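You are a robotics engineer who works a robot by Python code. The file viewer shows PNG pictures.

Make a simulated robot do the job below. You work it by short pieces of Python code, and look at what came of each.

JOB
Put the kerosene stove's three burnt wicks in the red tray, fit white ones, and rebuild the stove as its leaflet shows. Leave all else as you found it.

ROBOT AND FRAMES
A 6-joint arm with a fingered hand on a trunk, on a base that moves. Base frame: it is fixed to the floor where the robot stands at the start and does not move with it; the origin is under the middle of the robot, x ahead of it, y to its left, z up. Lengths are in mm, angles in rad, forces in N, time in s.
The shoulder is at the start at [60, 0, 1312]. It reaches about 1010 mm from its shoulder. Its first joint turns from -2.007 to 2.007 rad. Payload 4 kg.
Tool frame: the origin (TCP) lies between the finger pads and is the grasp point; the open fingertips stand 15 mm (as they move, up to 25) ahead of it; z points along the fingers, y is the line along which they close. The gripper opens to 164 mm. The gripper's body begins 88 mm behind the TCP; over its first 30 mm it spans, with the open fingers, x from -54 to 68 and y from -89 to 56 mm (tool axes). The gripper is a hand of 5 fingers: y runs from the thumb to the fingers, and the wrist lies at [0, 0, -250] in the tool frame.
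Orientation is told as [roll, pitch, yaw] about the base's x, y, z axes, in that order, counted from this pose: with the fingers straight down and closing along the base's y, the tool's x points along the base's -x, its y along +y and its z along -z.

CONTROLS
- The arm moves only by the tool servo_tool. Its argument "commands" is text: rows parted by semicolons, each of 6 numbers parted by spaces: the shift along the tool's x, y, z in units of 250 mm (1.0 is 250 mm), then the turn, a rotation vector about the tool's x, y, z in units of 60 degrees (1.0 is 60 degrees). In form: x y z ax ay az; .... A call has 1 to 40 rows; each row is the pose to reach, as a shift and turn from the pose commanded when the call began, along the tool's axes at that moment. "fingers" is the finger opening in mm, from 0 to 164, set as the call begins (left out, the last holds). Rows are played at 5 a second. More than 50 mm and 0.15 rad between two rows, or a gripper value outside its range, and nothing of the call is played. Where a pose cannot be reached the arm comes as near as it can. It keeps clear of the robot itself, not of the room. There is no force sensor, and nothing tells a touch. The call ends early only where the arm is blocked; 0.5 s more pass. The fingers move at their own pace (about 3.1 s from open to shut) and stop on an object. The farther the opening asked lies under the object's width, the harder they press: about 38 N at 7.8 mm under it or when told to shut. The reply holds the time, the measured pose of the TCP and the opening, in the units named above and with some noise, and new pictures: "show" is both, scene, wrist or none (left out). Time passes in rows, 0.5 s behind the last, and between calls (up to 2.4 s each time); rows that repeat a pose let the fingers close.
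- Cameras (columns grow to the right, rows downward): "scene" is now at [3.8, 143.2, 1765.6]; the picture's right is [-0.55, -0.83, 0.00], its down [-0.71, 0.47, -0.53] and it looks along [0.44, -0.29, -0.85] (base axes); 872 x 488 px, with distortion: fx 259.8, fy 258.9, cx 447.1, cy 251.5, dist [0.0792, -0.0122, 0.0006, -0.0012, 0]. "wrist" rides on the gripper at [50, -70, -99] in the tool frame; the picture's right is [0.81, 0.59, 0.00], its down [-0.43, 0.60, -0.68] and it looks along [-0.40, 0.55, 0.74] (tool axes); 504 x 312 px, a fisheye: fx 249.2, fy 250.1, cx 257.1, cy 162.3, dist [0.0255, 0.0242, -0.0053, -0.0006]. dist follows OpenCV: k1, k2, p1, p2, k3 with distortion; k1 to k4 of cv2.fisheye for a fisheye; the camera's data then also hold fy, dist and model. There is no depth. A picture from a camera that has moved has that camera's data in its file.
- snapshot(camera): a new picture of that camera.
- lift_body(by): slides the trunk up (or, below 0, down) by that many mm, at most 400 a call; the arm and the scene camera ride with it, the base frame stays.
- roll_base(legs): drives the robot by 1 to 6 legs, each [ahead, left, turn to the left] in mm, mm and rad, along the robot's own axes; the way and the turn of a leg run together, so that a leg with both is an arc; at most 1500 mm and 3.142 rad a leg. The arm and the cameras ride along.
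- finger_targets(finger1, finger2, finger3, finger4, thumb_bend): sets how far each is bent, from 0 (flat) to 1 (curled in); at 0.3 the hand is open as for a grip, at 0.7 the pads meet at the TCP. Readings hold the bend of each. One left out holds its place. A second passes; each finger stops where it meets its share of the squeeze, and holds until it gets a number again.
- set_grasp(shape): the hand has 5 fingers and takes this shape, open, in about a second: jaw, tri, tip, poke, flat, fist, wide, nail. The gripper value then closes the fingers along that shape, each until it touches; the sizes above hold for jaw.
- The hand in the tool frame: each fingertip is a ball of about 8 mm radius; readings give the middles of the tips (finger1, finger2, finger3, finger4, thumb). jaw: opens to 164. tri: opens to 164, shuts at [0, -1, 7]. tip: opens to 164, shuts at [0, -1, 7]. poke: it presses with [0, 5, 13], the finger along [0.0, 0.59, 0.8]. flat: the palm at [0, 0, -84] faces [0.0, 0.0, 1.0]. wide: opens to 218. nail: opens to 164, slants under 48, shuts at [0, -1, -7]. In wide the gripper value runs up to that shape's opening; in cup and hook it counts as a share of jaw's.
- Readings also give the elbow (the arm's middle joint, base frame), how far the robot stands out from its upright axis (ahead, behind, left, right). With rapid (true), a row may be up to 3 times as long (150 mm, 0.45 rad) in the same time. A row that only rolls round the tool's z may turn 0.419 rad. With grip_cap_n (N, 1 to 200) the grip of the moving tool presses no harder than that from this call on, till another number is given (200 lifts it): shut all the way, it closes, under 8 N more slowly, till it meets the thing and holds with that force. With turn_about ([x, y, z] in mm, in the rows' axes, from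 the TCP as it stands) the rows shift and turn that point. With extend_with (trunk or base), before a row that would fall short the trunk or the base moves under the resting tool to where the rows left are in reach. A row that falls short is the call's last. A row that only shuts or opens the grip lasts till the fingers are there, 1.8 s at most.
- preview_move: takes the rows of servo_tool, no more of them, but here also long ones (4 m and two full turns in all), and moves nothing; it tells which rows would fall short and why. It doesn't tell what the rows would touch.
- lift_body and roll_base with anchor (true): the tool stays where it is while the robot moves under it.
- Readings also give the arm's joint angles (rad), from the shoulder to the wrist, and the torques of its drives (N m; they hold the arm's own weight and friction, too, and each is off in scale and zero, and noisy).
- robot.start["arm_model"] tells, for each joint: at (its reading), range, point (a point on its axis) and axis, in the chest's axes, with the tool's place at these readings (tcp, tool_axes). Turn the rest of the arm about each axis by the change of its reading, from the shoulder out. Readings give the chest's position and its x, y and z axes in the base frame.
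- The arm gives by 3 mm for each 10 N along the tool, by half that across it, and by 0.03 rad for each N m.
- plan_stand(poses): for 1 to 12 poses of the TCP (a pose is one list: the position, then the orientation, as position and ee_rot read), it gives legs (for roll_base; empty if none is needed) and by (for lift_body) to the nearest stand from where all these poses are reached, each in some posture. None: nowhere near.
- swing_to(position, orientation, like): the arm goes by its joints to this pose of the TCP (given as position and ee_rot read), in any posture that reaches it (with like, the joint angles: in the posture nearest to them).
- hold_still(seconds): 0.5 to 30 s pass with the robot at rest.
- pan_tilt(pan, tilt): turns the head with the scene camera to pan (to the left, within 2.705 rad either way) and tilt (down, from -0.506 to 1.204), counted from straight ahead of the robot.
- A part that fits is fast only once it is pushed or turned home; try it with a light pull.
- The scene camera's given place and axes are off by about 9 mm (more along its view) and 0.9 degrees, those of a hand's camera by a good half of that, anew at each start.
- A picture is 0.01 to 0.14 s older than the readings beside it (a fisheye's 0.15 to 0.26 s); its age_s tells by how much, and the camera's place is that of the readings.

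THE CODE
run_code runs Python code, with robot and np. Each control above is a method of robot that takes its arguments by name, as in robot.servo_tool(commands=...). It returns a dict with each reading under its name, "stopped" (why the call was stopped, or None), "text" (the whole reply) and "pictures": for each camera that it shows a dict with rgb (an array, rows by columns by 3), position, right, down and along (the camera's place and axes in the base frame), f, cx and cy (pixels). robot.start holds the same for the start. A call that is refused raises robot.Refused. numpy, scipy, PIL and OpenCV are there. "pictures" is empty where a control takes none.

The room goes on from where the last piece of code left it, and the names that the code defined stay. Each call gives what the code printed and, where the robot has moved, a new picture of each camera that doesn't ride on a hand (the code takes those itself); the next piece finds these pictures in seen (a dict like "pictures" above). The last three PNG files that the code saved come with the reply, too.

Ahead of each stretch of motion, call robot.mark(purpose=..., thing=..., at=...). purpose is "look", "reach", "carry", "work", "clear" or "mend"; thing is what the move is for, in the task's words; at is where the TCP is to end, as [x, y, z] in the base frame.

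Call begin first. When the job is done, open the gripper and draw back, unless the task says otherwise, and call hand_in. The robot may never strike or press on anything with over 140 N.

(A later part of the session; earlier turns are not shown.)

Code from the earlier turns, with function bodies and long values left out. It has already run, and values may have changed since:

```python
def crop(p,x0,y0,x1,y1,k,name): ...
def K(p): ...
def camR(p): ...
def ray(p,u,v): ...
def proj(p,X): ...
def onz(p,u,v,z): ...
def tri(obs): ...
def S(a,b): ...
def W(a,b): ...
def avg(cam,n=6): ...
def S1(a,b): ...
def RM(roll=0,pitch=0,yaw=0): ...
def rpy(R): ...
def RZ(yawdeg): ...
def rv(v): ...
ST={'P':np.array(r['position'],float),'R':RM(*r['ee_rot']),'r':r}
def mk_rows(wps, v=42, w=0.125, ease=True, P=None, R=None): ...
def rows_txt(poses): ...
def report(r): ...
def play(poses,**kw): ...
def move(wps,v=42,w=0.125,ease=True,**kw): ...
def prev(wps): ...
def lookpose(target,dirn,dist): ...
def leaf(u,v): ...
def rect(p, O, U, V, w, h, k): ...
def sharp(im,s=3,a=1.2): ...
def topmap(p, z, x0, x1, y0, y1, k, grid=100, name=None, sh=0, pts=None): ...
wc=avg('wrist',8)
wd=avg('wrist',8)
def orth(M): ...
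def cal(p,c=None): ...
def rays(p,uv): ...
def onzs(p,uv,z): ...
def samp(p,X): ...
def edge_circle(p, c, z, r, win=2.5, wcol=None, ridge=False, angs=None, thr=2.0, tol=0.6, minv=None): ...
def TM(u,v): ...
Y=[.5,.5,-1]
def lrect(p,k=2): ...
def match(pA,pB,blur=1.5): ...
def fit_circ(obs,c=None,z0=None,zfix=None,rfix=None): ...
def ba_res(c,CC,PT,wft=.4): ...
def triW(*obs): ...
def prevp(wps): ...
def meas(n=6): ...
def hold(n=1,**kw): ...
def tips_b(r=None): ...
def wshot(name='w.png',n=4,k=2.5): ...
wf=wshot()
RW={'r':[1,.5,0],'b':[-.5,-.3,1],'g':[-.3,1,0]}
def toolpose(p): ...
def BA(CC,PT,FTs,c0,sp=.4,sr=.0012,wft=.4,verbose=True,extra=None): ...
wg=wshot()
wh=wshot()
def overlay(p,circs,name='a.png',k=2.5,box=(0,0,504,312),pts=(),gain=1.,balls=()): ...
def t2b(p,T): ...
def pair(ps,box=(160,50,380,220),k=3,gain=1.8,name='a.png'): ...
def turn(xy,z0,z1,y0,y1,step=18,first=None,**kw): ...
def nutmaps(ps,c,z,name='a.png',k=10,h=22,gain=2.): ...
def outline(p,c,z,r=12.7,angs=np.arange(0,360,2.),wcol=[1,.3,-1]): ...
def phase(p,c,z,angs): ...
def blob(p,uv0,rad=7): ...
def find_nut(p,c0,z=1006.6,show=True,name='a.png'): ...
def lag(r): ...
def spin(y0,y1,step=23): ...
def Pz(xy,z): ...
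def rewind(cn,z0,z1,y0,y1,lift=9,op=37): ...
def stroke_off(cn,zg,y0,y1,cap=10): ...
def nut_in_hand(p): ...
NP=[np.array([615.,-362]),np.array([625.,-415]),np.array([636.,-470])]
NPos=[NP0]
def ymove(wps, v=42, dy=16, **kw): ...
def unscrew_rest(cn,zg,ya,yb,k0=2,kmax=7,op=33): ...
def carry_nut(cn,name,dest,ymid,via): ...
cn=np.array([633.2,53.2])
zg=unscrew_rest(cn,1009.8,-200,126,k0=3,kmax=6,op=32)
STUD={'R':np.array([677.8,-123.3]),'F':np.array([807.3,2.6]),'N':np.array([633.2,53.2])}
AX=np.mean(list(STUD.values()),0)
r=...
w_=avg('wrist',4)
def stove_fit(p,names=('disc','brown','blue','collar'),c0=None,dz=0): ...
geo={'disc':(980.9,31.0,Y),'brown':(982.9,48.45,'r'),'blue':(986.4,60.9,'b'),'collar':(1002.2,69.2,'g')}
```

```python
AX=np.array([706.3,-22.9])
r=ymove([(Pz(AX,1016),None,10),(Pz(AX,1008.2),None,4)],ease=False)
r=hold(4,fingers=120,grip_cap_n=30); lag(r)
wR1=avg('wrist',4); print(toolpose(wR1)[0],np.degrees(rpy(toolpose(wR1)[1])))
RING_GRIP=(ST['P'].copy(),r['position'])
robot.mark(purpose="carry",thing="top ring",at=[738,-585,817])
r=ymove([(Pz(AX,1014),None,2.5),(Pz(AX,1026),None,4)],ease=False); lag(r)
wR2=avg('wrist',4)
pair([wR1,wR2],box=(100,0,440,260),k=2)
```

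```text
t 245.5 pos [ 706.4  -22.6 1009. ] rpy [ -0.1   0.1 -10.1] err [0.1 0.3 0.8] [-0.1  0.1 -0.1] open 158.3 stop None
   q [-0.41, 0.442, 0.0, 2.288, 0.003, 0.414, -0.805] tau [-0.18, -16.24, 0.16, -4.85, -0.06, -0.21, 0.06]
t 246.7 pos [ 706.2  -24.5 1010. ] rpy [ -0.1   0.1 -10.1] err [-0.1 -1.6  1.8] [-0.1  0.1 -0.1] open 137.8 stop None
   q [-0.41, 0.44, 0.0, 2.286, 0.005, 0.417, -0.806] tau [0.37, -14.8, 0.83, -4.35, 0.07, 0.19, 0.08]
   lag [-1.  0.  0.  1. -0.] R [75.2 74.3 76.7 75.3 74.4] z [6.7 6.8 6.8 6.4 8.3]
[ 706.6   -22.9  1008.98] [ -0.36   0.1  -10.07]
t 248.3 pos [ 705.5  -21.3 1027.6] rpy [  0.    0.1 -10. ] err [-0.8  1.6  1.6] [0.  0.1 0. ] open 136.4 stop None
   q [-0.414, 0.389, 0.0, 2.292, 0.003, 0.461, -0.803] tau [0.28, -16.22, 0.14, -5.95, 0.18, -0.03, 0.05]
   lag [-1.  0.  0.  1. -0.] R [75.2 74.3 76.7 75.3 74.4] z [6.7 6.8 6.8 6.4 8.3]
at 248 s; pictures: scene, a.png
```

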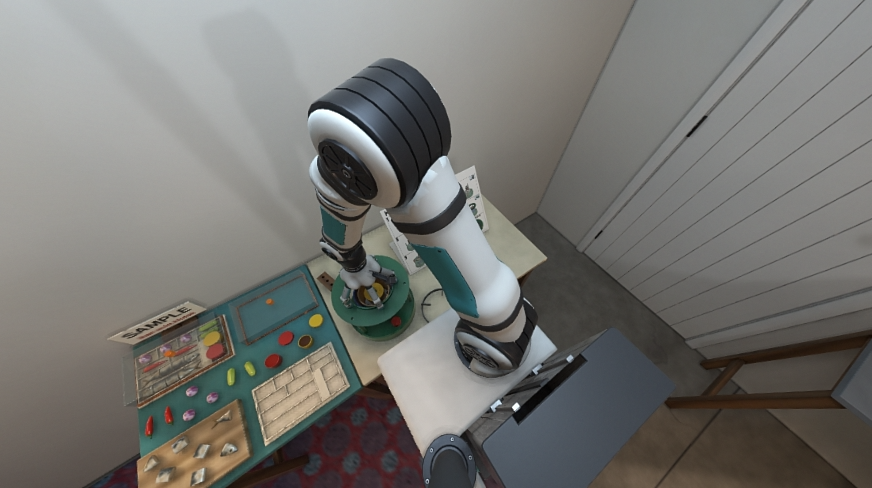

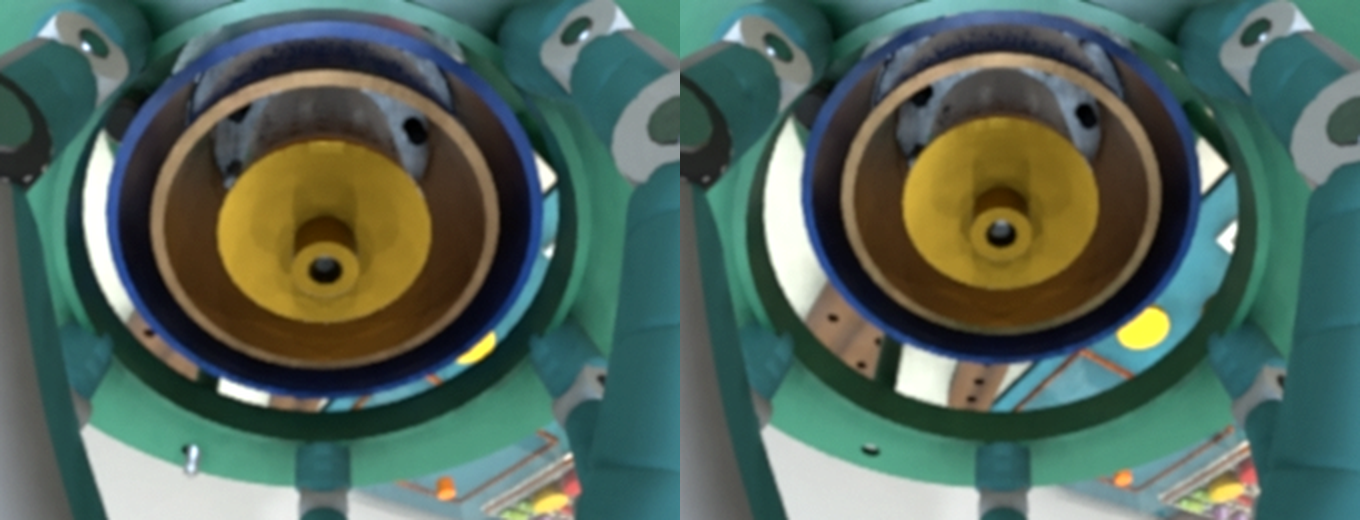

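```python
RING=np.array([738.,-585])
r=ymove([(Pz(AX,1050),None,15),([725,-250,1052],None,38),([735,-520,960],None,38),(Pz(RING,890),None,30),(Pz(RING,845),None,20)]); lag(r)
w_=wshot()
p6=avg('scene',4)
I=topmap(p6,800,550,1000,-800,-250,2,grid=50,name='a.png')
```

```text
t 253.5 pos [ 737.3 -585.   846.1] rpy [  0.    0.1 -10.1] err [-0.7  0.   1.1] [ 0.   0.1 -0.1] open 136.3 stop None
   q [0.963, 1.016, 0.0, 1.789, -0.003, 0.34, -2.171] tau [-0.44, -25.46, -0.08, -5.41, 0.08, -0.22, 0.19]
   lag [-1.  0.  1.  1. -0.] R [73.1 73.8 76.  75.3 76.1] z [7.1 6.3 7.5 6.4 8.6]
at 254 s; pictures: scene, w.png, a.png
```

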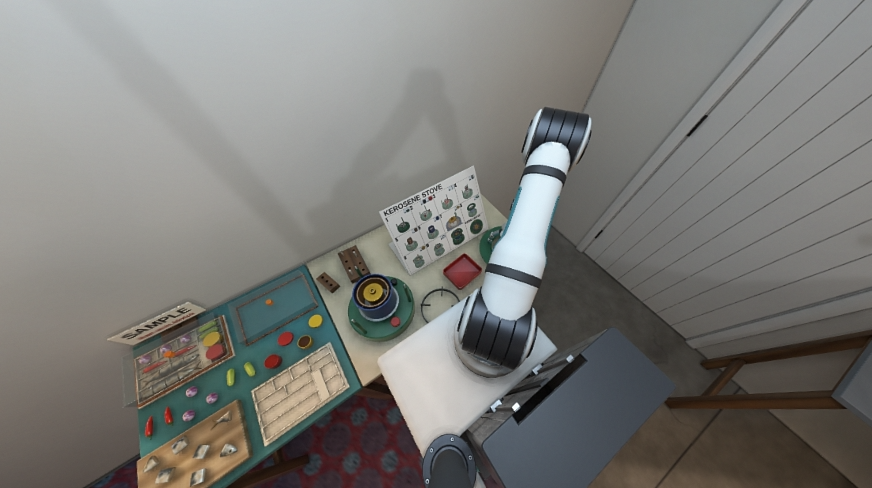

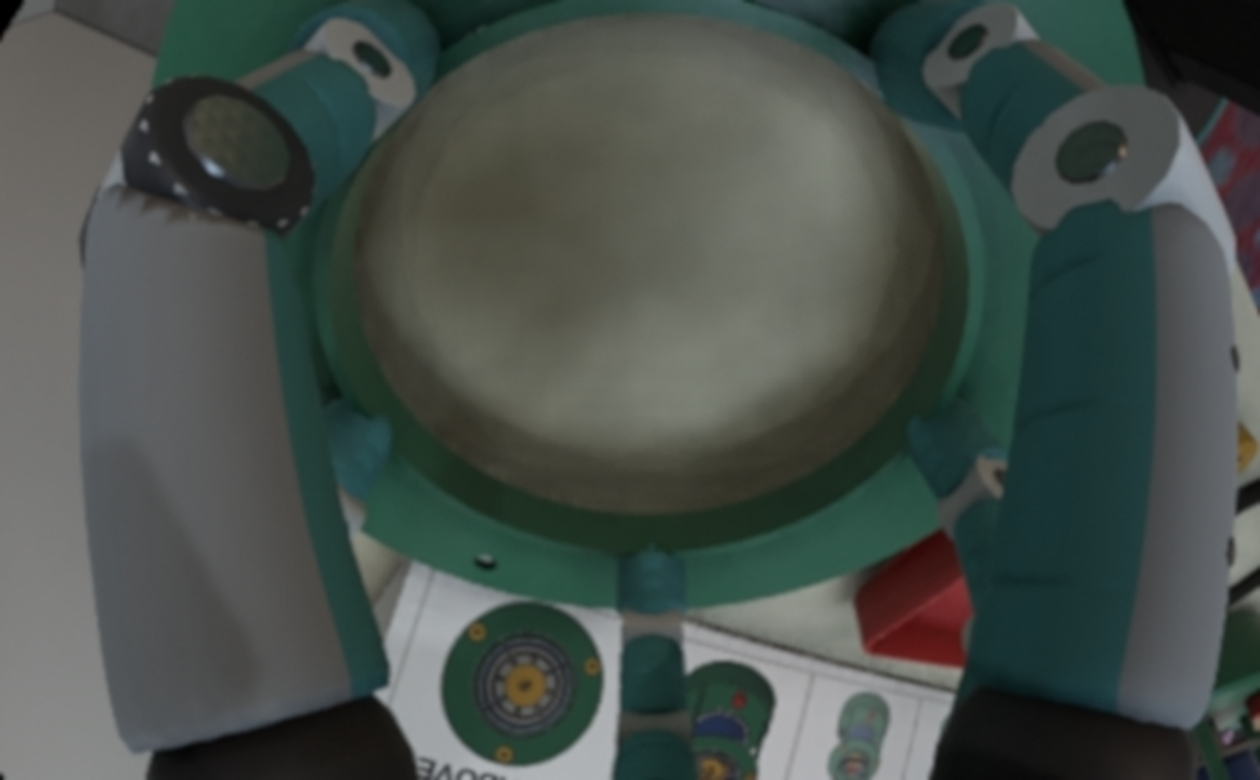

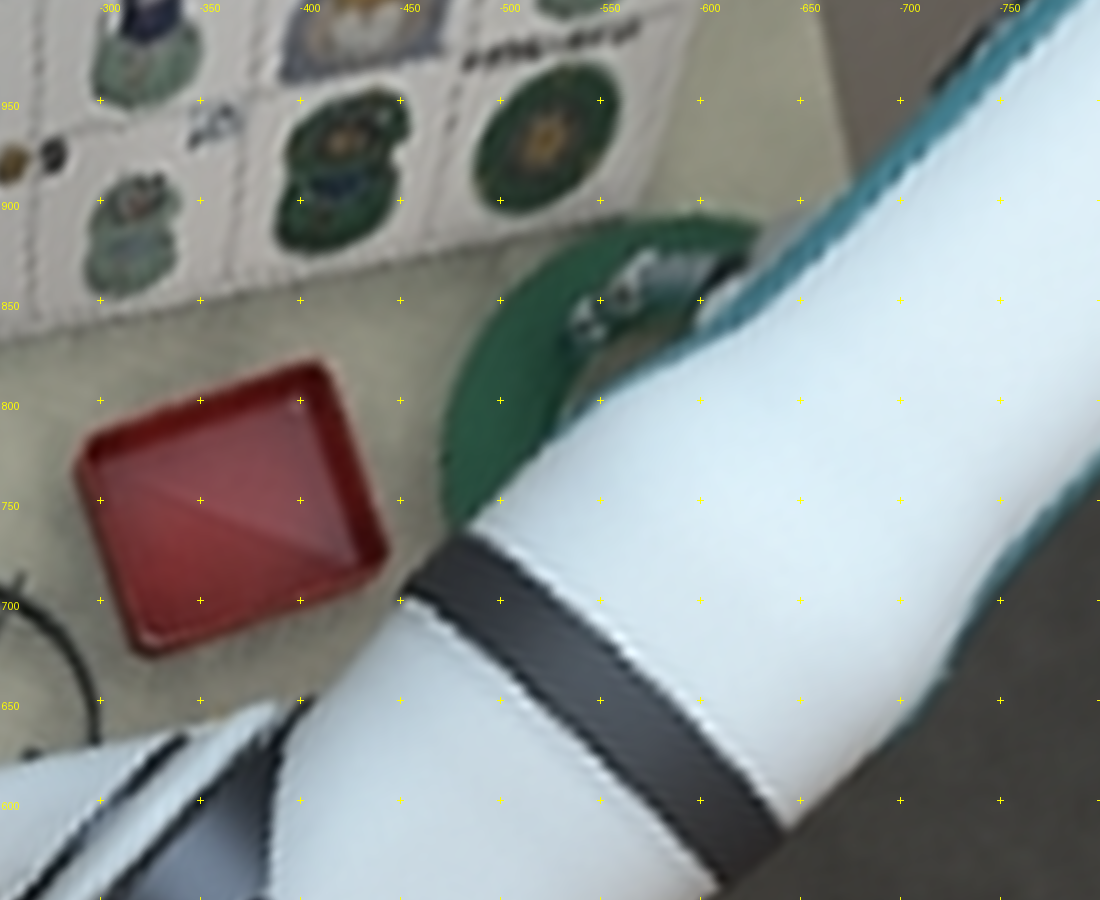

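```python
RING=np.array([730.,-596])
r=ymove([(Pz(RING,825),None,12),(Pz(RING,816),None,4)],ease=False); lag(r)
wR3=avg('wrist',4); print(toolpose(wR3)[0])
```

```text
t 254.7 pos [ 729.1 -595.6  820. ] rpy [  0.    0.1 -10.1] err [-0.9  0.4  4. ] [ 0.   0.1 -0.1] open 136.7 stop None
   q [0.99, 1.084, 0.0, 1.74, -0.007, 0.319, -2.194] tau [0.58, -22.8, -0.13, -5.53, 0.16, -0.62, 0.06]
   lag [-0.  0.  1.  1. -0.] R [73.5 73.8 76.  75.3 76.1] z [7.  6.3 7.5 6.4 8.6]
[ 729.29 -596.49  818.74]
at 255 s; pictures: scene
```

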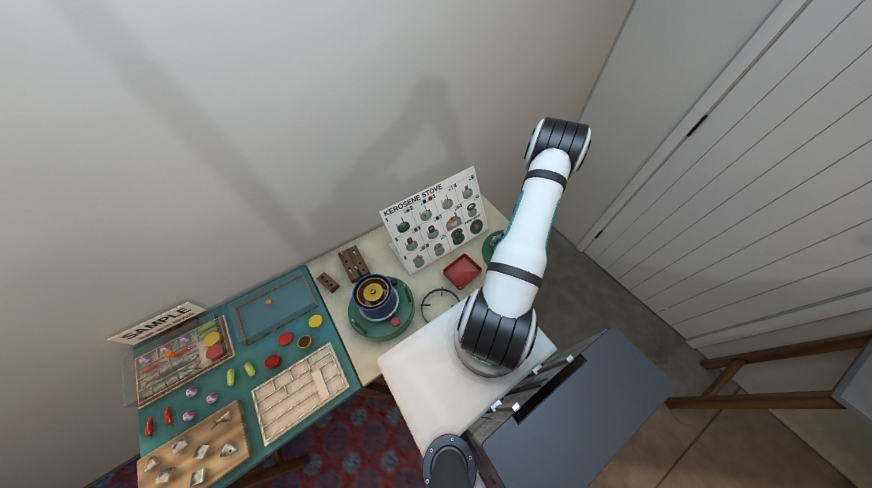

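```python
robot.mark(purpose="clear",thing="top ring",at=[*RING,860])
r=play([(Pz(RING,z),RZ(-10)) for z in [818.5,818.5,819,824,838,858]],fingers=158); lag(r)
wR4=avg('wrist',4)
x,uv,q=edge_circle(cal(wR4),RING,812.5,69.2,wcol=RW['g'],ridge=True,win=3,tol=.5); print(x,q)
overlay(cal(wR4),[(RING,802,120),(RING,812.5,71)],gain=1.6,name='w.png')
obs=[]
for p_,c0 in [(wf,[705.6,-22.1]),(wg,[705.6,-22.1]),(wh,[705.6,-22.1]),(wd,[705.6,-22.1]),(wc,[705.6,-22.1])]:
    x,uv,q=edge_circle(cal(p_),c0,997,3.6,win=2,wcol=[-1,-1,0],tol=.4); obs.append((p_,uv)); print(x,q)
print(fit_circ(obs,z0=997)[0])
nutmaps([wf,wR1,wc],AX,997,h=20,k=11,gain=1.8)
```

```text
t 256.4 pos [ 728.7 -594.6  860.2] rpy [  0.    0.1 -10.1] err [-1.3  1.4  2.2] [ 0.   0.1 -0.1] open 158.1 stop None
   q [0.988, 0.981, 0.0, 1.808, -0.003, 0.353, -2.197] tau [0.2, -23.41, -0.01, -4.79, 0.18, 0.03, 0.11]
   lag [ 0.  0.  0. -0. -0.] R [87.2 86.6 86.7 87.3 87.3] z [7.1 6.2 7.4 7.  6.4]
[ 730.91 -595.93   69.54] (69, 0.15)
[705.51 -23.65   4.08] (90, 0.16)
[705.93 -22.97   4.28] (90, 0.09)
[705.62 -23.76   4.17] (75, 0.1)
[705.95 -22.72   4.35] (82, 0.09)
[704.19 -22.2    4.27] (75, 0.1)
[705.51 -21.96 994.9    4.22]
at 256 s; pictures: scene, w.png, a.png
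```

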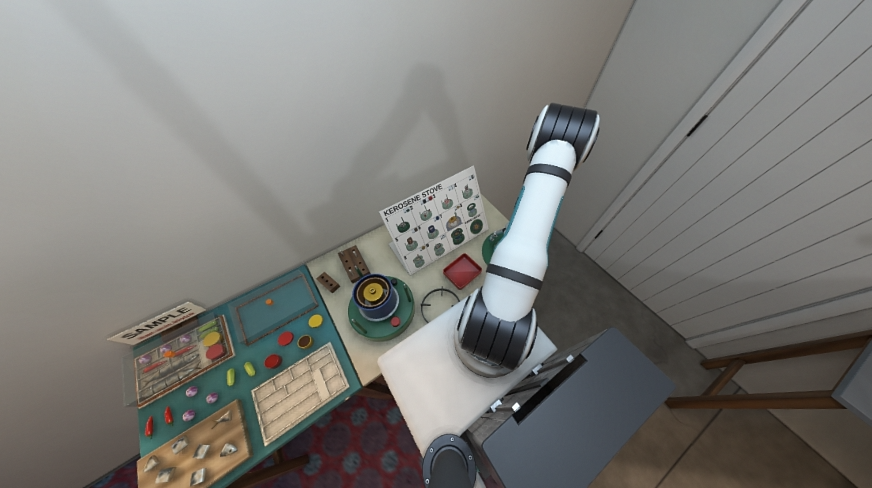

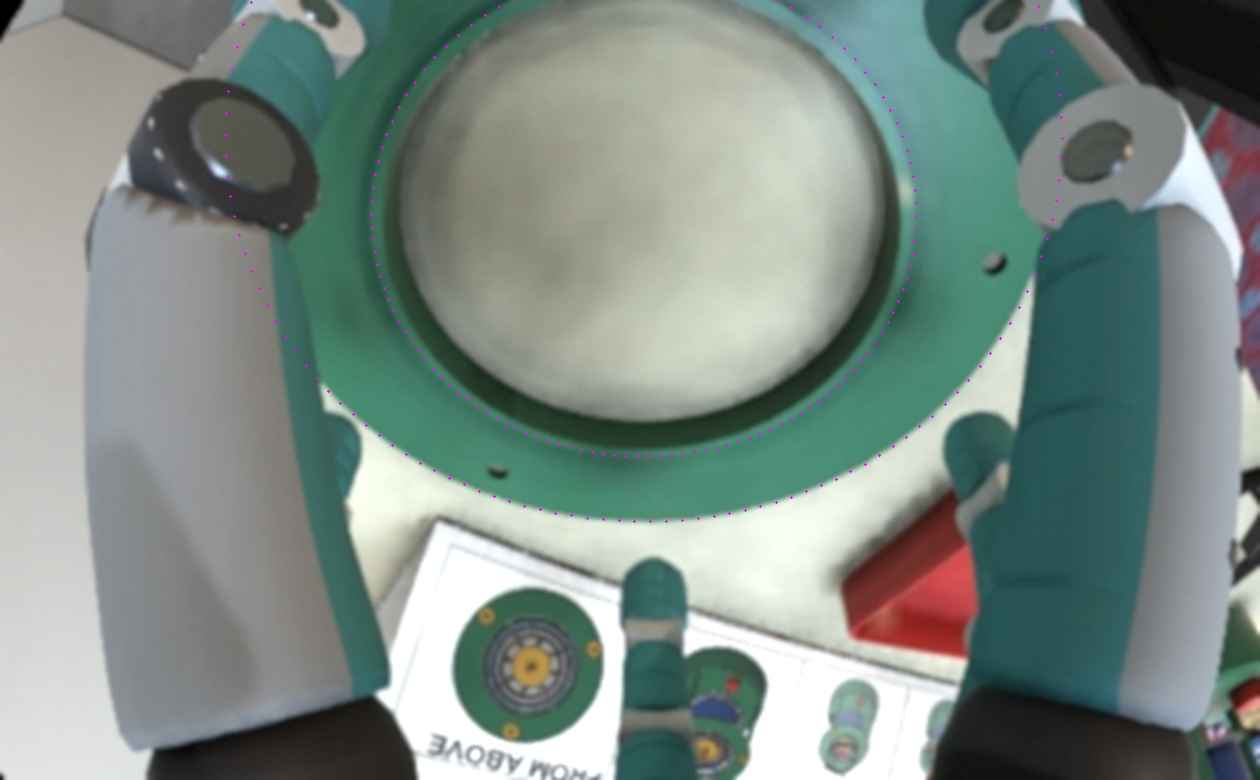

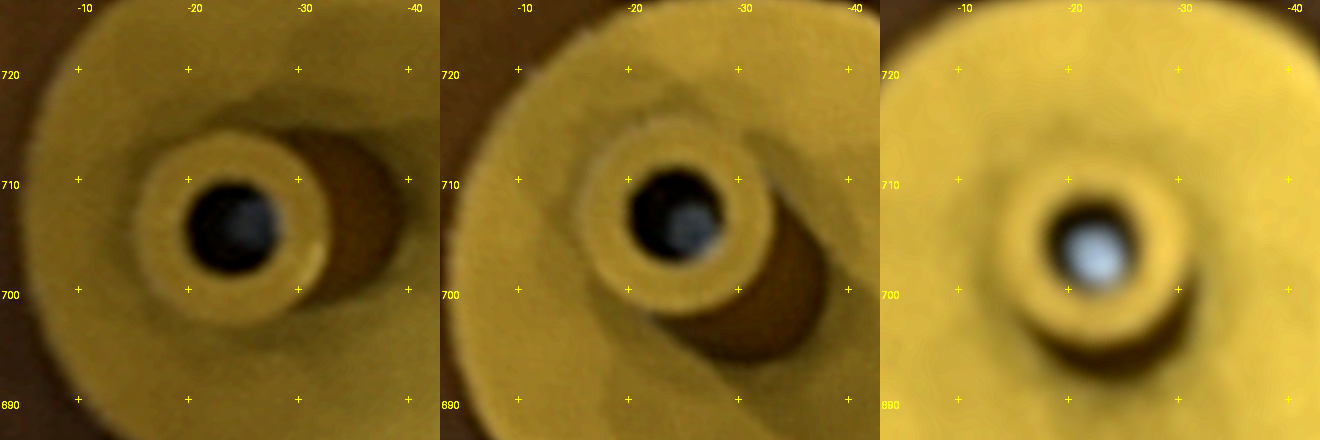

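```python
RINGP=x[:2] if False else np.array([730.9,-595.9])
robot.mark(purpose="reach",thing="brass cap",at=[*AX,998])
r=ymove([([735,-530,950],None),([725,-250,1045],None),(Pz(AX,1045),None),(Pz(AX,1018),None,12)],fingers=29); lag(r)
w_=avg('wrist',4)
def find_hub(p,c0,z=994.9):
    x,uv,q=edge_circle(cal(p),c0,z,4.2,win=2.5,wcol=[-1,-1,0],tol=.4); print('hub',x,q,'rel',x[:2]-toolpose(p)[0][:2]); return x[:2]
c_=find_hub(w_,AX)
pair([w_])
```

```text
t 261.2 pos [ 706.3  -23.1 1017.7] rpy [ -0.1   0.1 -10.1] err [ 0.  -0.2 -0.3] [-0.1  0.1 -0.1] open 28.9 stop None
   q [-0.41, 0.417, 0.0, 2.29, 0.003, 0.436, -0.806] tau [0.18, -16.61, 0.1, -5.18, 0.1, -0.1, 0.06]
   lag [ 1. -1.  1. -1. -0.] R [21.6 21.6 21.  21.9 22.5] z [6.8 7.1 6.1 5.5 6.1]
hub [706.86 -23.7    4.5 ] (84, 0.09) rel [ 0.57 -1.05]
at 261 s; pictures: scene, a.png
```

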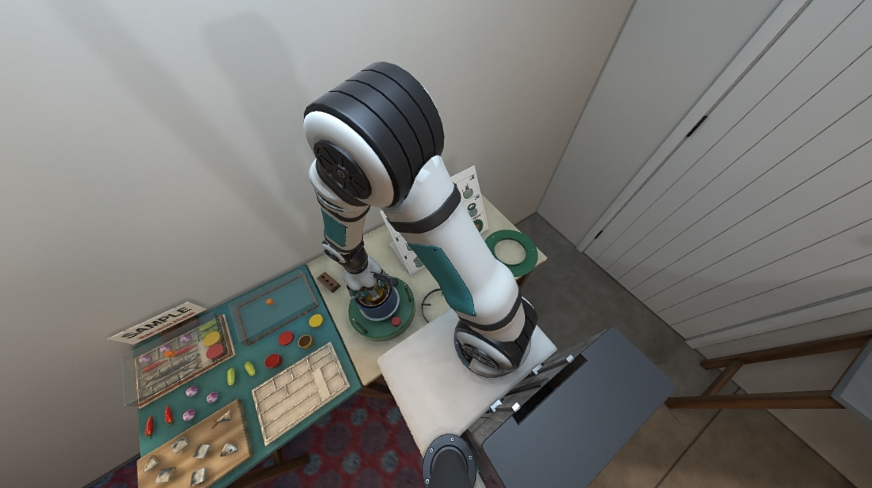

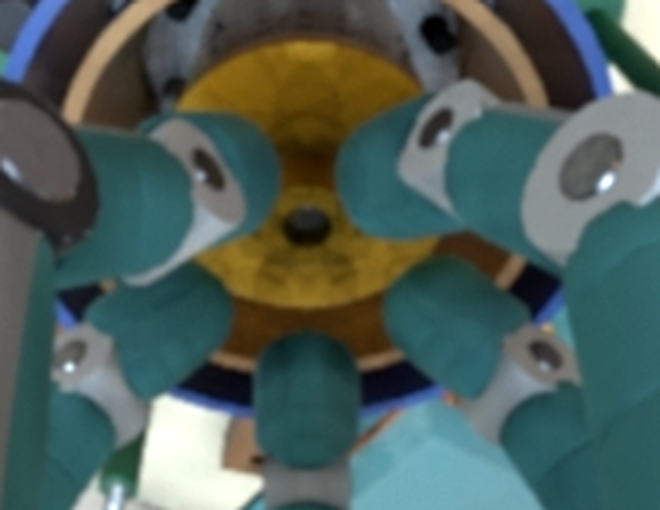

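```python
AX=np.array([706.5,-23.3])
r=ymove([(Pz(AX,997.3),None,6)],ease=False)
r=hold(3,fingers=5,grip_cap_n=8); lag(r)
wA=avg('wrist',3); print(toolpose(wA)[0]); find_hub(wA,AX)
robot.mark(purpose="carry",thing="brass cap",at=[812,-458,820])
r=ymove([(Pz(AX,1004),None,2.3)],ease=False); lag(r)
wB=avg('wrist',3); print(toolpose(wB)[0])
pair([wA,wB],box=(150,10,380,230),k=3)
```

```text
t 262.3 pos [706.7 -22.8 998.6] rpy [ -0.1   0.1 -10.1] err [0.2 0.5 1.3] [-0.1  0.1 -0.1] open 29.4 stop None
   q [-0.408, 0.469, 0.0, 2.283, 0.005, 0.391, -0.808] tau [0.27, -14.15, -0.19, -4.62, 0.15, -0.19, 0.02]
t 263.4 pos [706.7 -24.8 996.9] rpy [ -0.1   0.1 -10.1] err [ 0.2 -1.5 -0.4] [-0.1  0.1 -0.1] open 17.0 stop None
   q [-0.408, 0.473, 0.0, 2.281, 0.005, 0.389, -0.808] tau [-0.11, -15.5, 0.53, -5.38, -0.01, -0.17, 0.09]
   lag [ 3.  1.  1. -1.  2.] R [14.2 14.2 14.6 14.6 14.6] z [6.1 6.1 5.3 5.  4.7]
[706.38 -23.28 996.92]
hub [708.01 -23.44   4.49] (85, 0.1) rel [ 1.64 -0.16]
t 264.3 pos [ 706.5  -22.7 1003.8] rpy [  0.    0.1 -10.1] err [ 0.   0.6 -0.2] [ 0.   0.1 -0.1] open 16.8 stop None
   q [-0.408, 0.454, 0.0, 2.285, 0.003, 0.403, -0.806] tau [0.11, -15.96, -0.05, -5.93, 0.12, -0.01, 0.09]
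   lag [ 3.  1.  1. -1.  2.] R [14.2 14.2 14.6 14.6 14.6] z [6.1 6.1 5.3 5.  4.7]
[ 706.23  -23.42 1004.01]
at 264 s; pictures: scene, a.png
```

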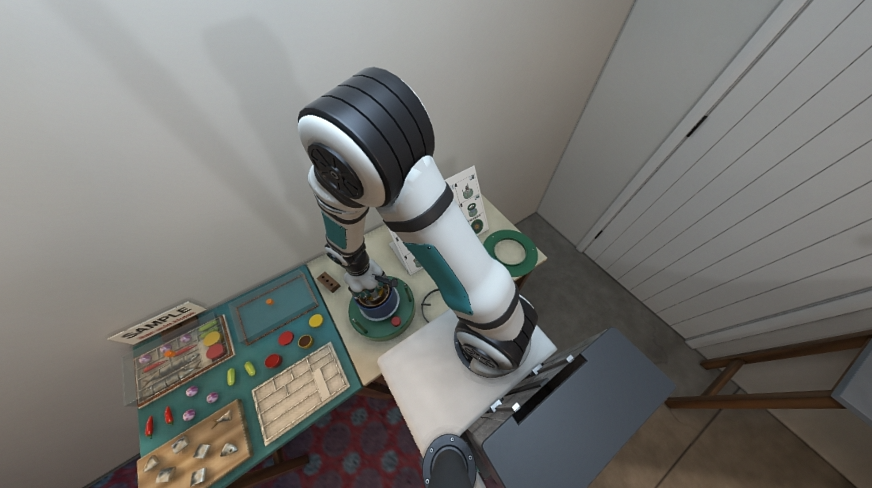

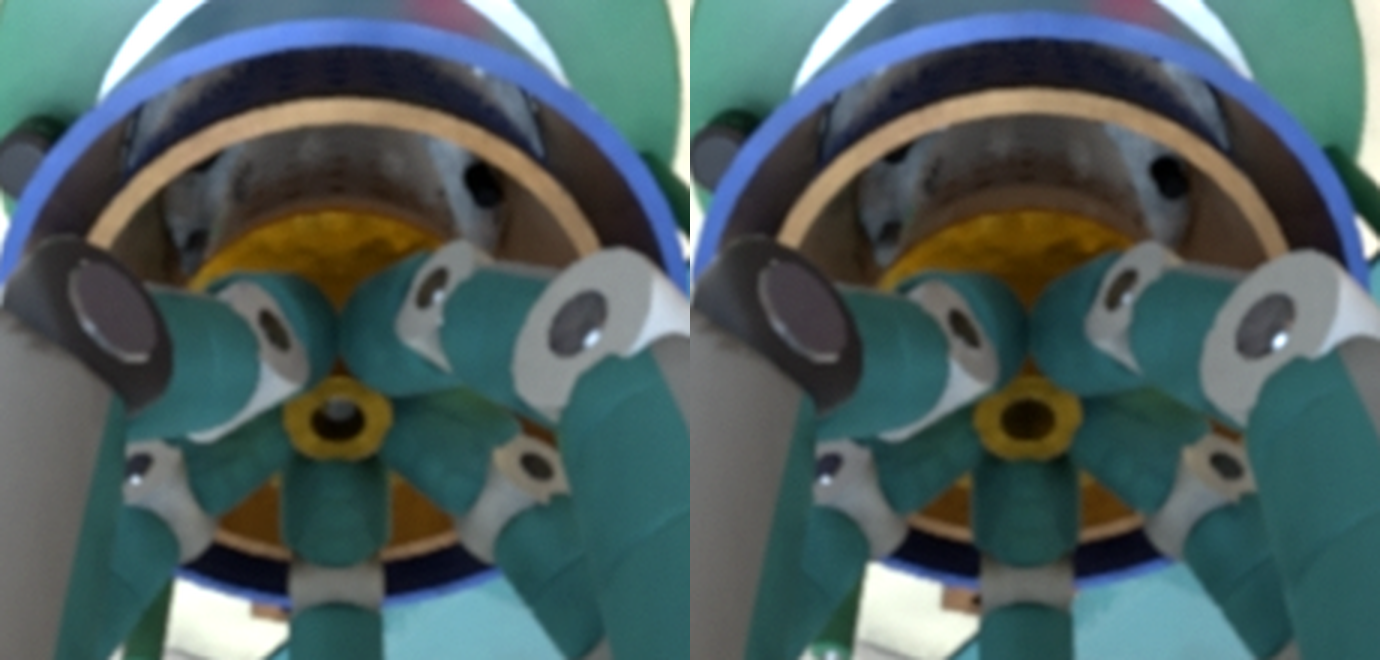

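```python
CAPP=np.array([811.,-460])
r=ymove([(Pz(AX,1020),None,5),(Pz(AX,1045),None,14),([735,-220,1045],None),([795,-430,920],None),(Pz(CAPP,865),None,25),(Pz(CAPP,828),None,12),(Pz(CAPP,816),None,4)]); lag(r)
wA=avg('wrist',3); print(toolpose(wA)[0])
pair([wA],box=(0,0,504,312),k=2.5)
```

```text
t 270.4 pos [ 809.9 -460.8  816.7] rpy [  0.    0.1 -10.1] err [-1.1 -0.8  0.7] [ 0.   0.1 -0.1] open 4.6 stop None
   q [0.665, 1.072, 0.0, 1.796, -0.002, 0.276, -1.876] tau [0.17, -23.76, 0.13, -3.57, 0.04, -0.21, 0.17]
   lag [-2.  1. -1.  2.  4.] R [11.4 12.1 11.9 11.9 10.9] z [7.  7.3 6.7 7.1 7.9]
[ 809.5  -458.91  817.13]
at 270 s; pictures: scene, a.png
```

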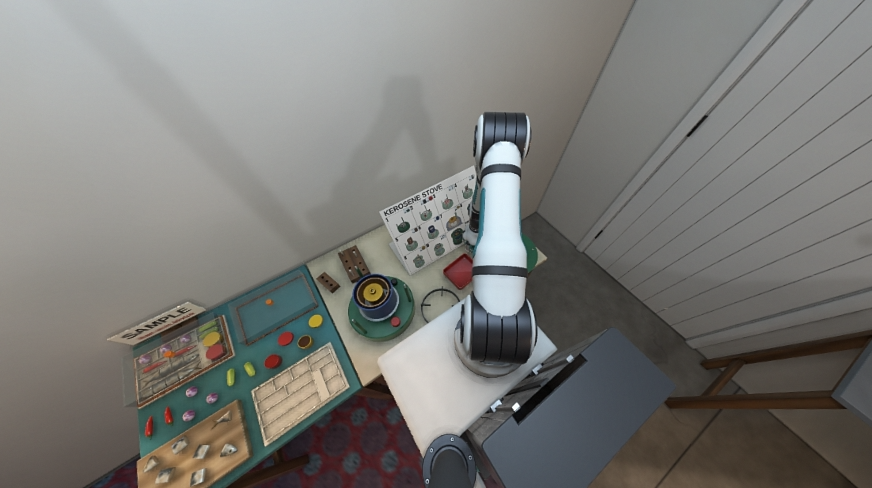

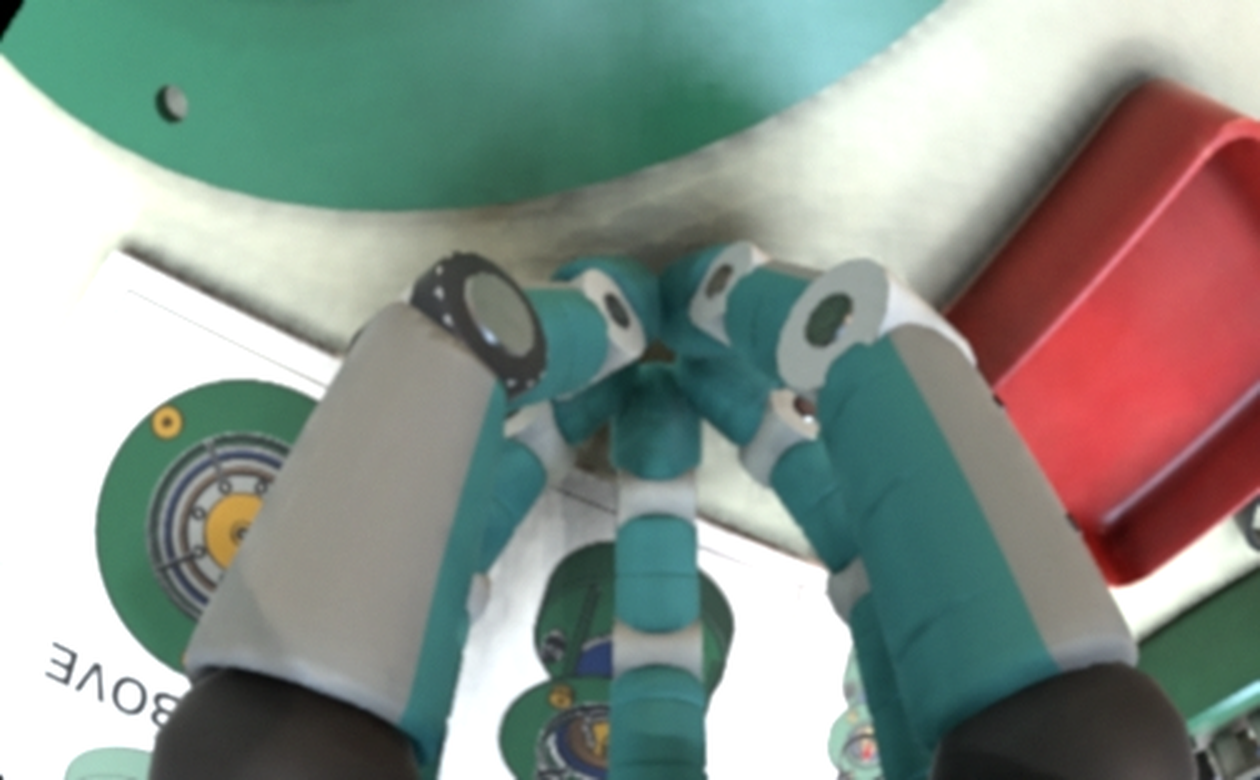

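```python
p7=avg('scene',8)
pair([p6,p7],box=(335,255,425,345),k=7,gain=1.4)
```

```text
at 270 s; pictures: a.png
```

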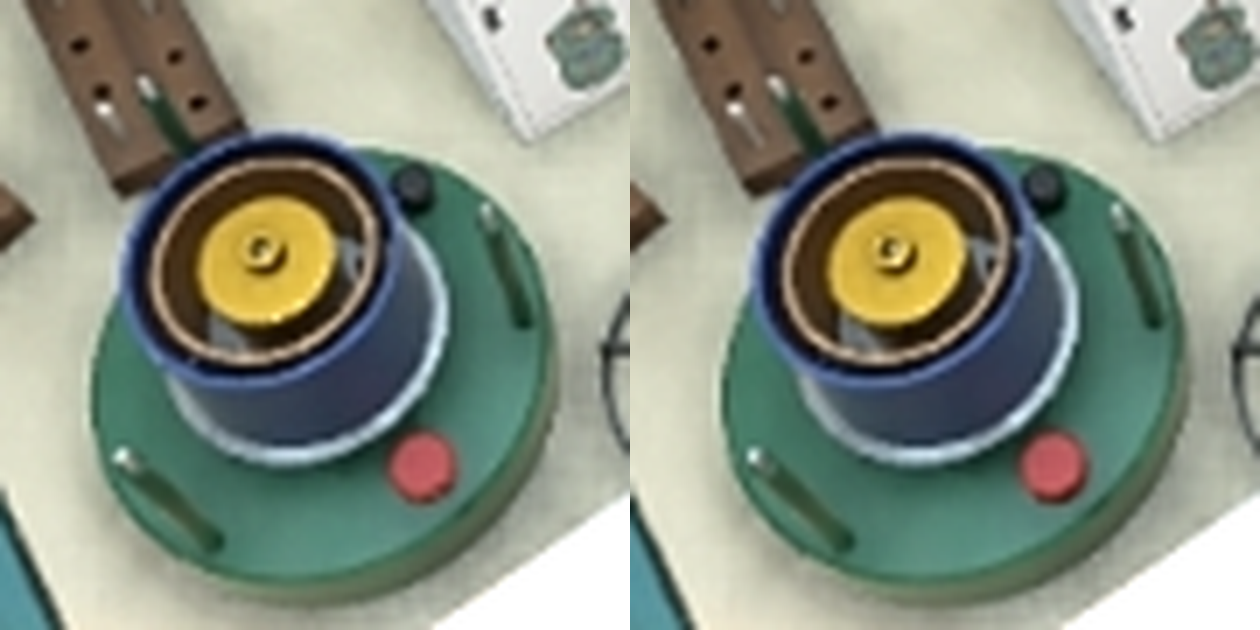

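```python
robot.mark(purpose="mend",thing="brass cap",at=[*AX,996.5])
r=ymove([(Pz(CAPP,860),None),([790,-420,930],None),([735,-220,1045],None),(Pz(AX,1045),None),(Pz(AX,1015),None,14)],fingers=28); lag(r)
w_=avg('wrist',3); c_=find_hub(w_,AX); print(toolpose(w_)[0])
cc=(AX+c_)/2 if np.linalg.norm(c_-AX)<3 else AX
r=ymove([(Pz(cc,995.5),None,6)],ease=False)
r=hold(3,fingers=6,grip_cap_n=15); lag(r)
wA=avg('wrist',3); print(toolpose(wA)[0]); find_hub(wA,AX)
r=ymove([(Pz(cc,1008),None,2.5)],ease=False); lag(r)
wB=avg('wrist',3); print(toolpose(wB)[0])
pair([wA,wB],box=(150,10,380,230),k=3)
```

```text
t 274.3 pos [ 706.   -21.3 1016.9] rpy [ -0.1   0.1 -10. ] err [-0.5  2.   1.9] [-0.1  0.1  0. ] open 27.6 stop None
   q [-0.414, 0.419, 0.0, 2.29, 0.003, 0.435, -0.801] tau [0.44, -16.3, 0.38, -5.11, 0.21, -0.09, 0.08]
   lag [ 3.  2. -0.  1.  2.] R [21.3 22.2 22.4 21.9 22. ] z [7.5 6.3 6.2 7.2 7.3]
hub [706.24 -22.23   4.5 ] (72, 0.14) rel [ 1.36 -0.6 ]
[ 704.88  -21.62 1016.04]
t 275.4 pos [706.1 -22.4 998. ] rpy [ -0.1   0.1 -10. ] err [-0.3  0.4  2.5] [-0.1  0.1  0. ] open 28.1 stop None
   q [-0.417, 0.473, 0.0, 2.276, 0.002, 0.393, -0.798] tau [-0.4, -13.31, 0.26, -4.54, 0.07, -0.3, 0.14]
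t 276.5 pos [706.  -22.7 997.6] rpy [ -0.2   0.1 -10. ] err [-0.4  0.1  2.1] [-0.1  0.1  0. ] open 13.6 stop None
   q [-0.417, 0.475, 0.0, 2.276, -0.002, 0.394, -0.794] tau [-0.65, -13.75, -0.2, -4.62, 0.26, -0.52, 0.16]
   lag [ 4. -1.  1. -6. -3.] R [13.4 12.8 13.1 14.3 13.6] z [6.2 6.  6.2 5.5 6.3]
[705.52 -20.84 997.55]
hub [707.04 -21.89   4.5 ] (90, 0.09) rel [ 1.52 -1.05]
t 278.5 pos [ 705.5  -20.9 1009.3] rpy [ -0.1   0.1 -10.1] err [-0.9  1.9  1.3] [-0.   0.1 -0.1] open 13.5 stop None
   q [-0.414, 0.442, 0.0, 2.286, 0.003, 0.414, -0.803] tau [0.56, -17.16, 0.42, -5.41, 0.15, -0.06, 0.08]
   lag [ 4. -1.  2. -0. -3.] R [13.4 12.8 12.7 13.7 13.6] z [6.2 6.  6.1 6.  6.3]
[ 705.78  -22.91 1007.66]
at 279 s; pictures: scene, a.png
```

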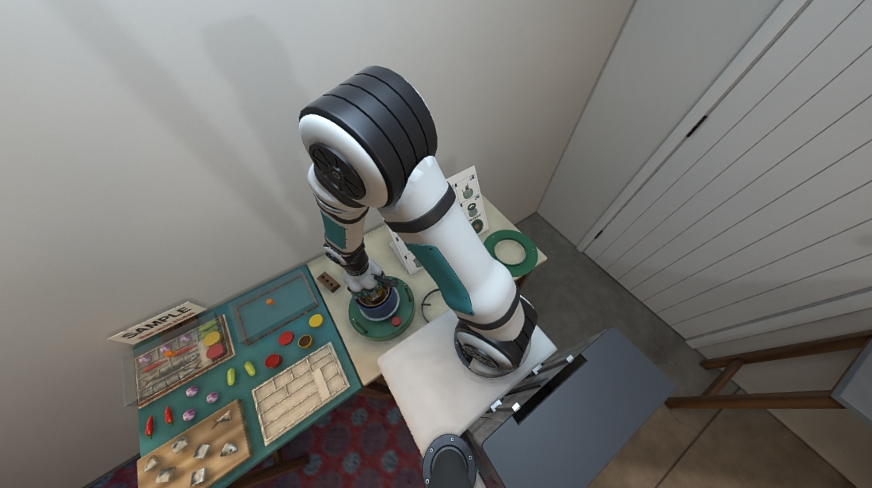

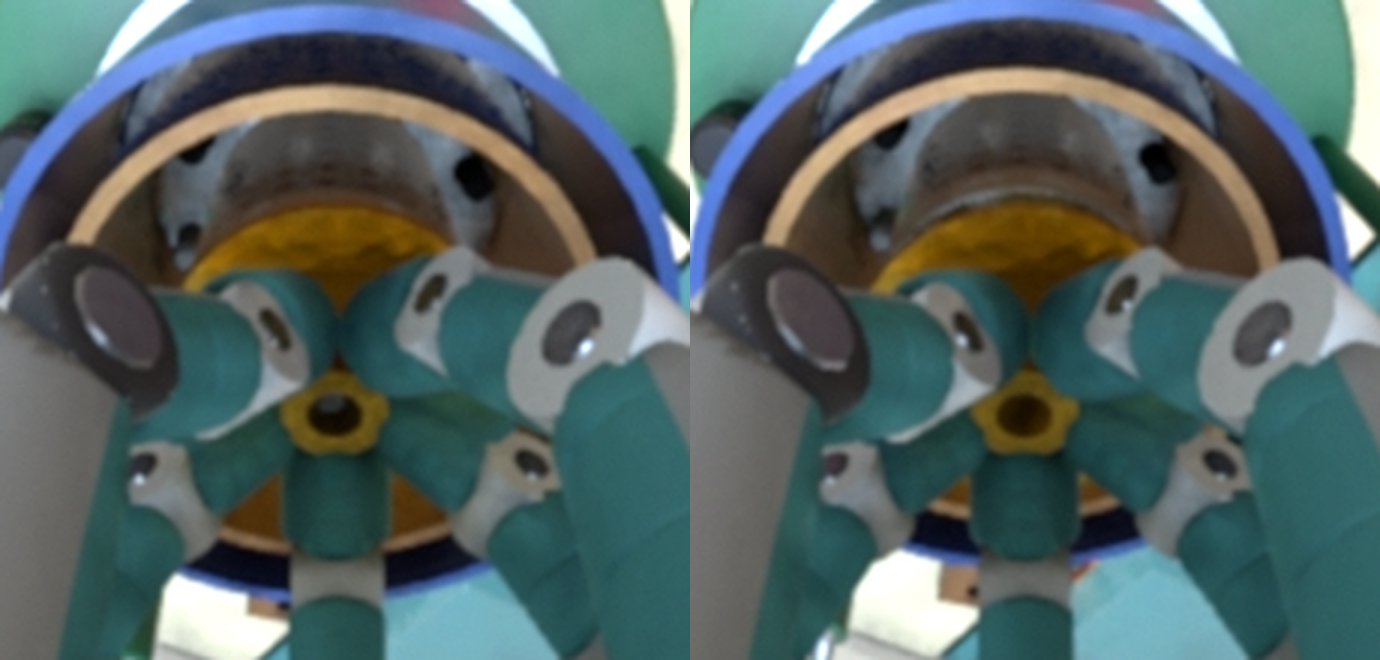

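```python
r=ymove([(Pz(cc,1022),None,2.5)],ease=False); lag(r)
wC=avg('wrist',3); print(toolpose(wC)[0])
pair([wB,wC],box=(150,10,380,230),k=3)
```

```text
t 280.1 pos [ 707.5  -23.6 1021.6] rpy [ -0.1   0.1 -10.1] err [ 1.1 -0.8 -0.4] [-0.   0.1 -0.1] open 13.5 stop None
   q [-0.41, 0.403, 0.0, 2.292, 0.003, 0.449, -0.805] tau [0.44, -16.52, 0.08, -5.74, 0.24, -0.08, 0.08]
   lag [ 1. -1.  2.  3. -3.] R [13.7 12.9 12.7 14.2 13.6] z [5.9 6.4 6.1 5.8 6.3]
[ 705.46  -23.3  1022.52]
at 280 s; pictures: scene, a.png
```

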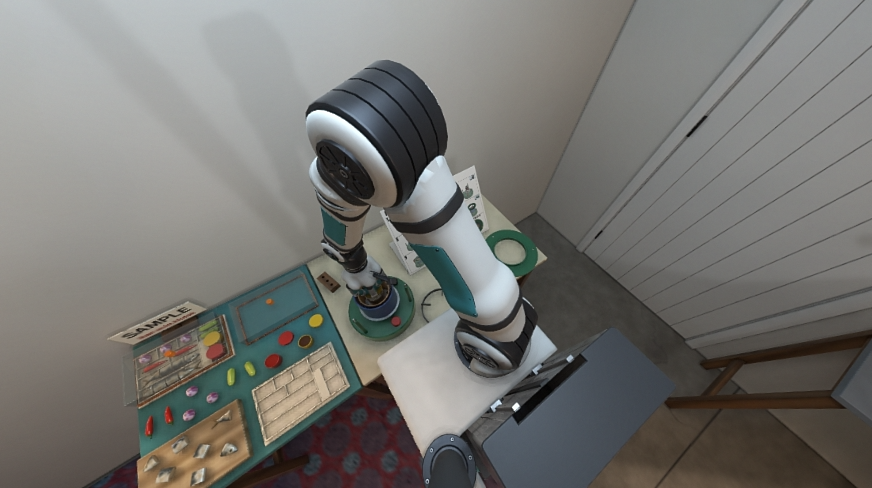

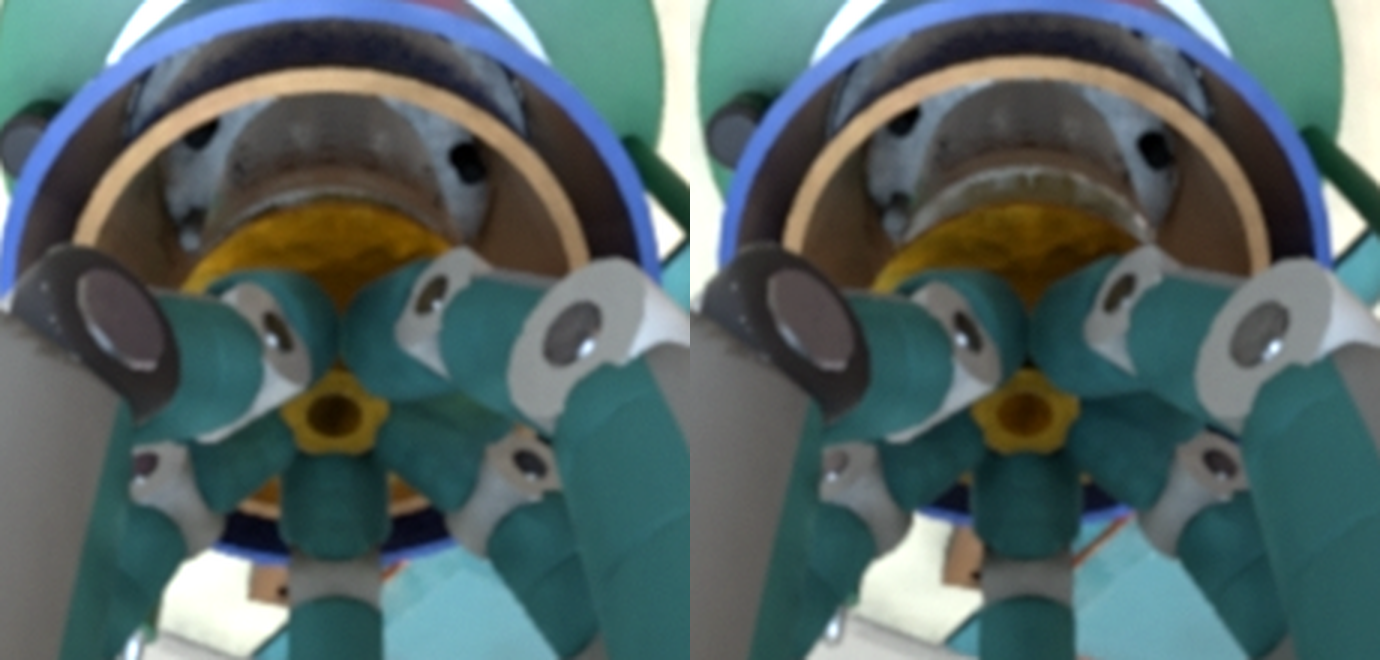

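```python
robot.mark(purpose="carry",thing="brass cap",at=[*CAPP,817])
r=ymove([(Pz(cc,1040),None,10),([712,-60,1045],None,20),([735,-220,1040],None,32),([795,-430,920],None,32),(Pz(CAPP,865),None,22),(Pz(CAPP,828),None,12),(Pz(CAPP,816),None,4)]); lag(r)
wA=avg('wrist',3); print(toolpose(wA)[0])
pair([wA],box=(0,0,504,312),k=2.5)
```

```text
t 285.8 pos [ 810.7 -462.9  818.6] rpy [  0.    0.2 -10.1] err [-0.3 -2.9  2.6] [ 0.   0.2 -0.1] open 14.3 stop None
   q [0.668, 1.07, 0.0, 1.794, -0.003, 0.279, -1.876] tau [-0.34, -22.78, -0.01, -3.89, 0.15, -0.22, 0.11]
   lag [ 1. -1.  2.  3. -3.] R [13.7 12.9 12.7 14.2 13.6] z [5.9 6.4 6.1 5.8 6.3]
[ 808.9  -462.4   818.18]
at 286 s; pictures: scene, a.png
```

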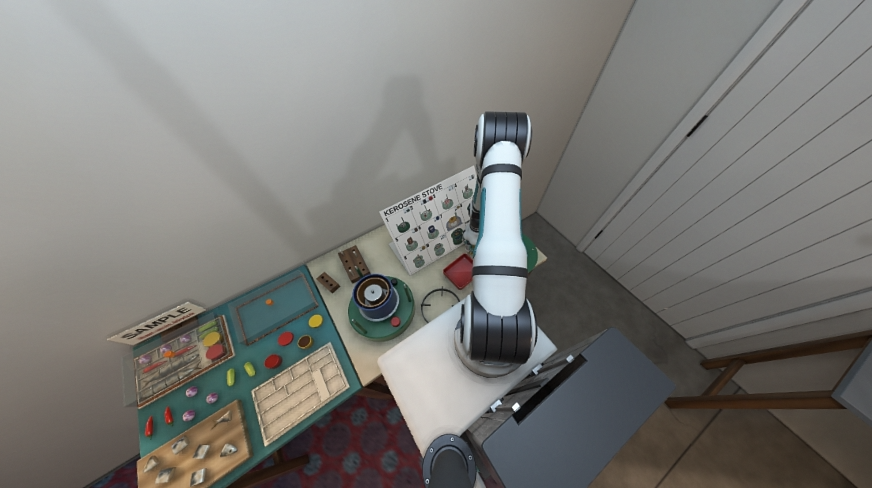

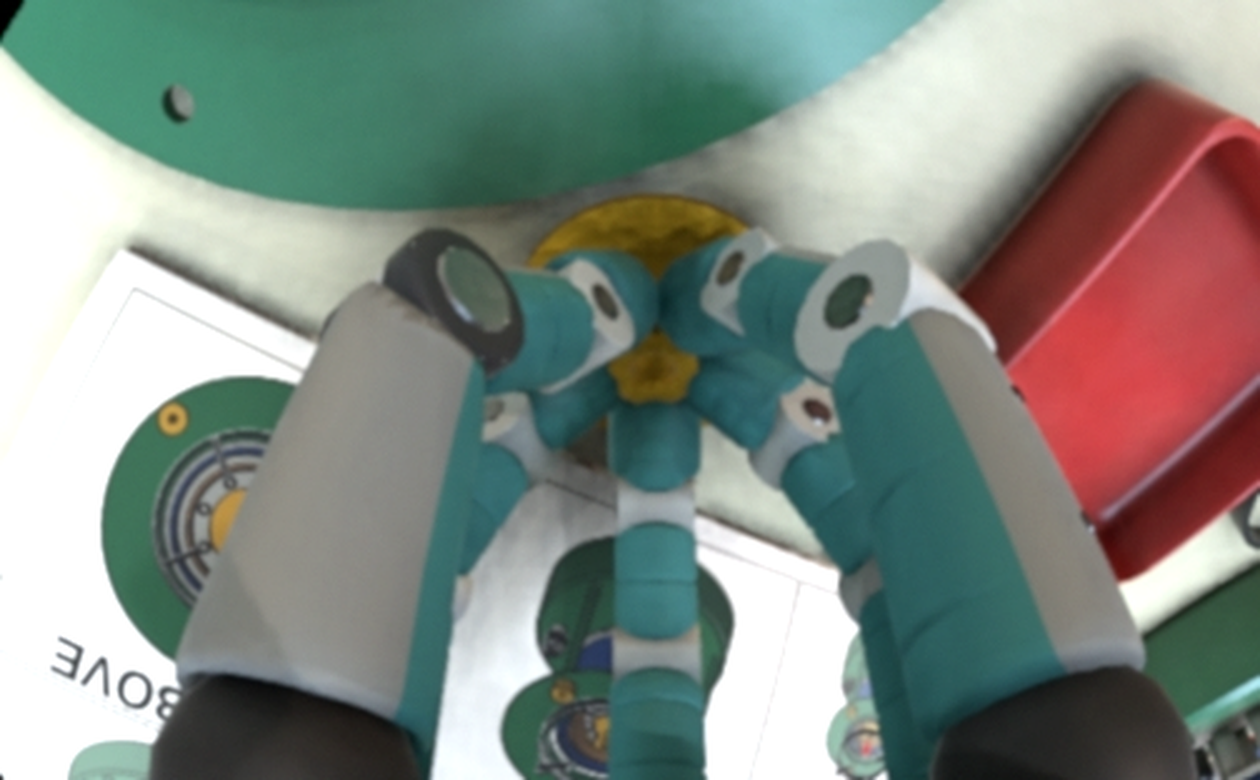

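```python
robot.mark(purpose="clear",thing="brass cap",at=[*CAPP,845])
r=play([(Pz(CAPP,z),RZ(-10)) for z in [818,818,818.5,823,834,846]],fingers=30); lag(r)
w_=avg('wrist',3); CAPP2=find_hub(w_,CAPP,815.5); pair([w_],name='b.png')
robot.mark(purpose="reach",thing="blue drum",at=[*AX,970])
r=ymove([([800,-440,905],None),([735,-230,1045],None),(Pz(AX,1048),None),(Pz(AX,1020),None,14)],fingers=142); lag(r)
w_=avg('wrist',4); o=stove_fit(w_,('brown','blue')); print(toolpose(w_)[0]); wD0=w_
overlay(cal(w_),[(AX,986.4,62.5)]+[(s,1003,2.5) for s in STUD.values()],gain=1.6,name='w.png')
```

```text
t 288.0 pos [ 811.7 -460.3  847.7] rpy [  0.    0.2 -10.1] err [ 0.7 -0.3  1.7] [ 0.   0.2 -0.1] open 30.1 stop None
   q [0.665, 0.993, 0.0, 1.84, -0.002, 0.311, -1.876] tau [-0.07, -23.87, 0.43, -4.38, 0.06, -0.12, 0.14]
   lag [ 1. -0.  2.  2.  0.] R [23.8 21.9 22.8 23.9 23. ] z [6.4 6.1 5.7 7.7 7. ]
hub [ 810.26 -459.22    5.2 ] (36, 0.18) rel [-0.13  2.39]
t 292.3 pos [ 706.3  -22.3 1021. ] rpy [ -0.1   0.1 -10.1] err [-0.2  1.   1. ] [-0.1  0.1 -0.1] open 141.8 stop None
   q [-0.412, 0.407, 0.0, 2.29, 0.003, 0.445, -0.803] tau [0.45, -16.68, 0.05, -5.5, 0.04, -0.05, 0.06]
   lag [ 1.  1.  0. -0.  0.] R [79.2 78.  77.9 77.6 78.8] z [6.9 7.1 7.4 6.7 6.9]
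brown [706.95 -22.68  48.91] (90, 0.13)
blue [707.05 -22.53  61.56] (76, 0.15)
[ 705.37  -22.36 1021.41]
at 292 s; pictures: scene, b.png, w.png
```

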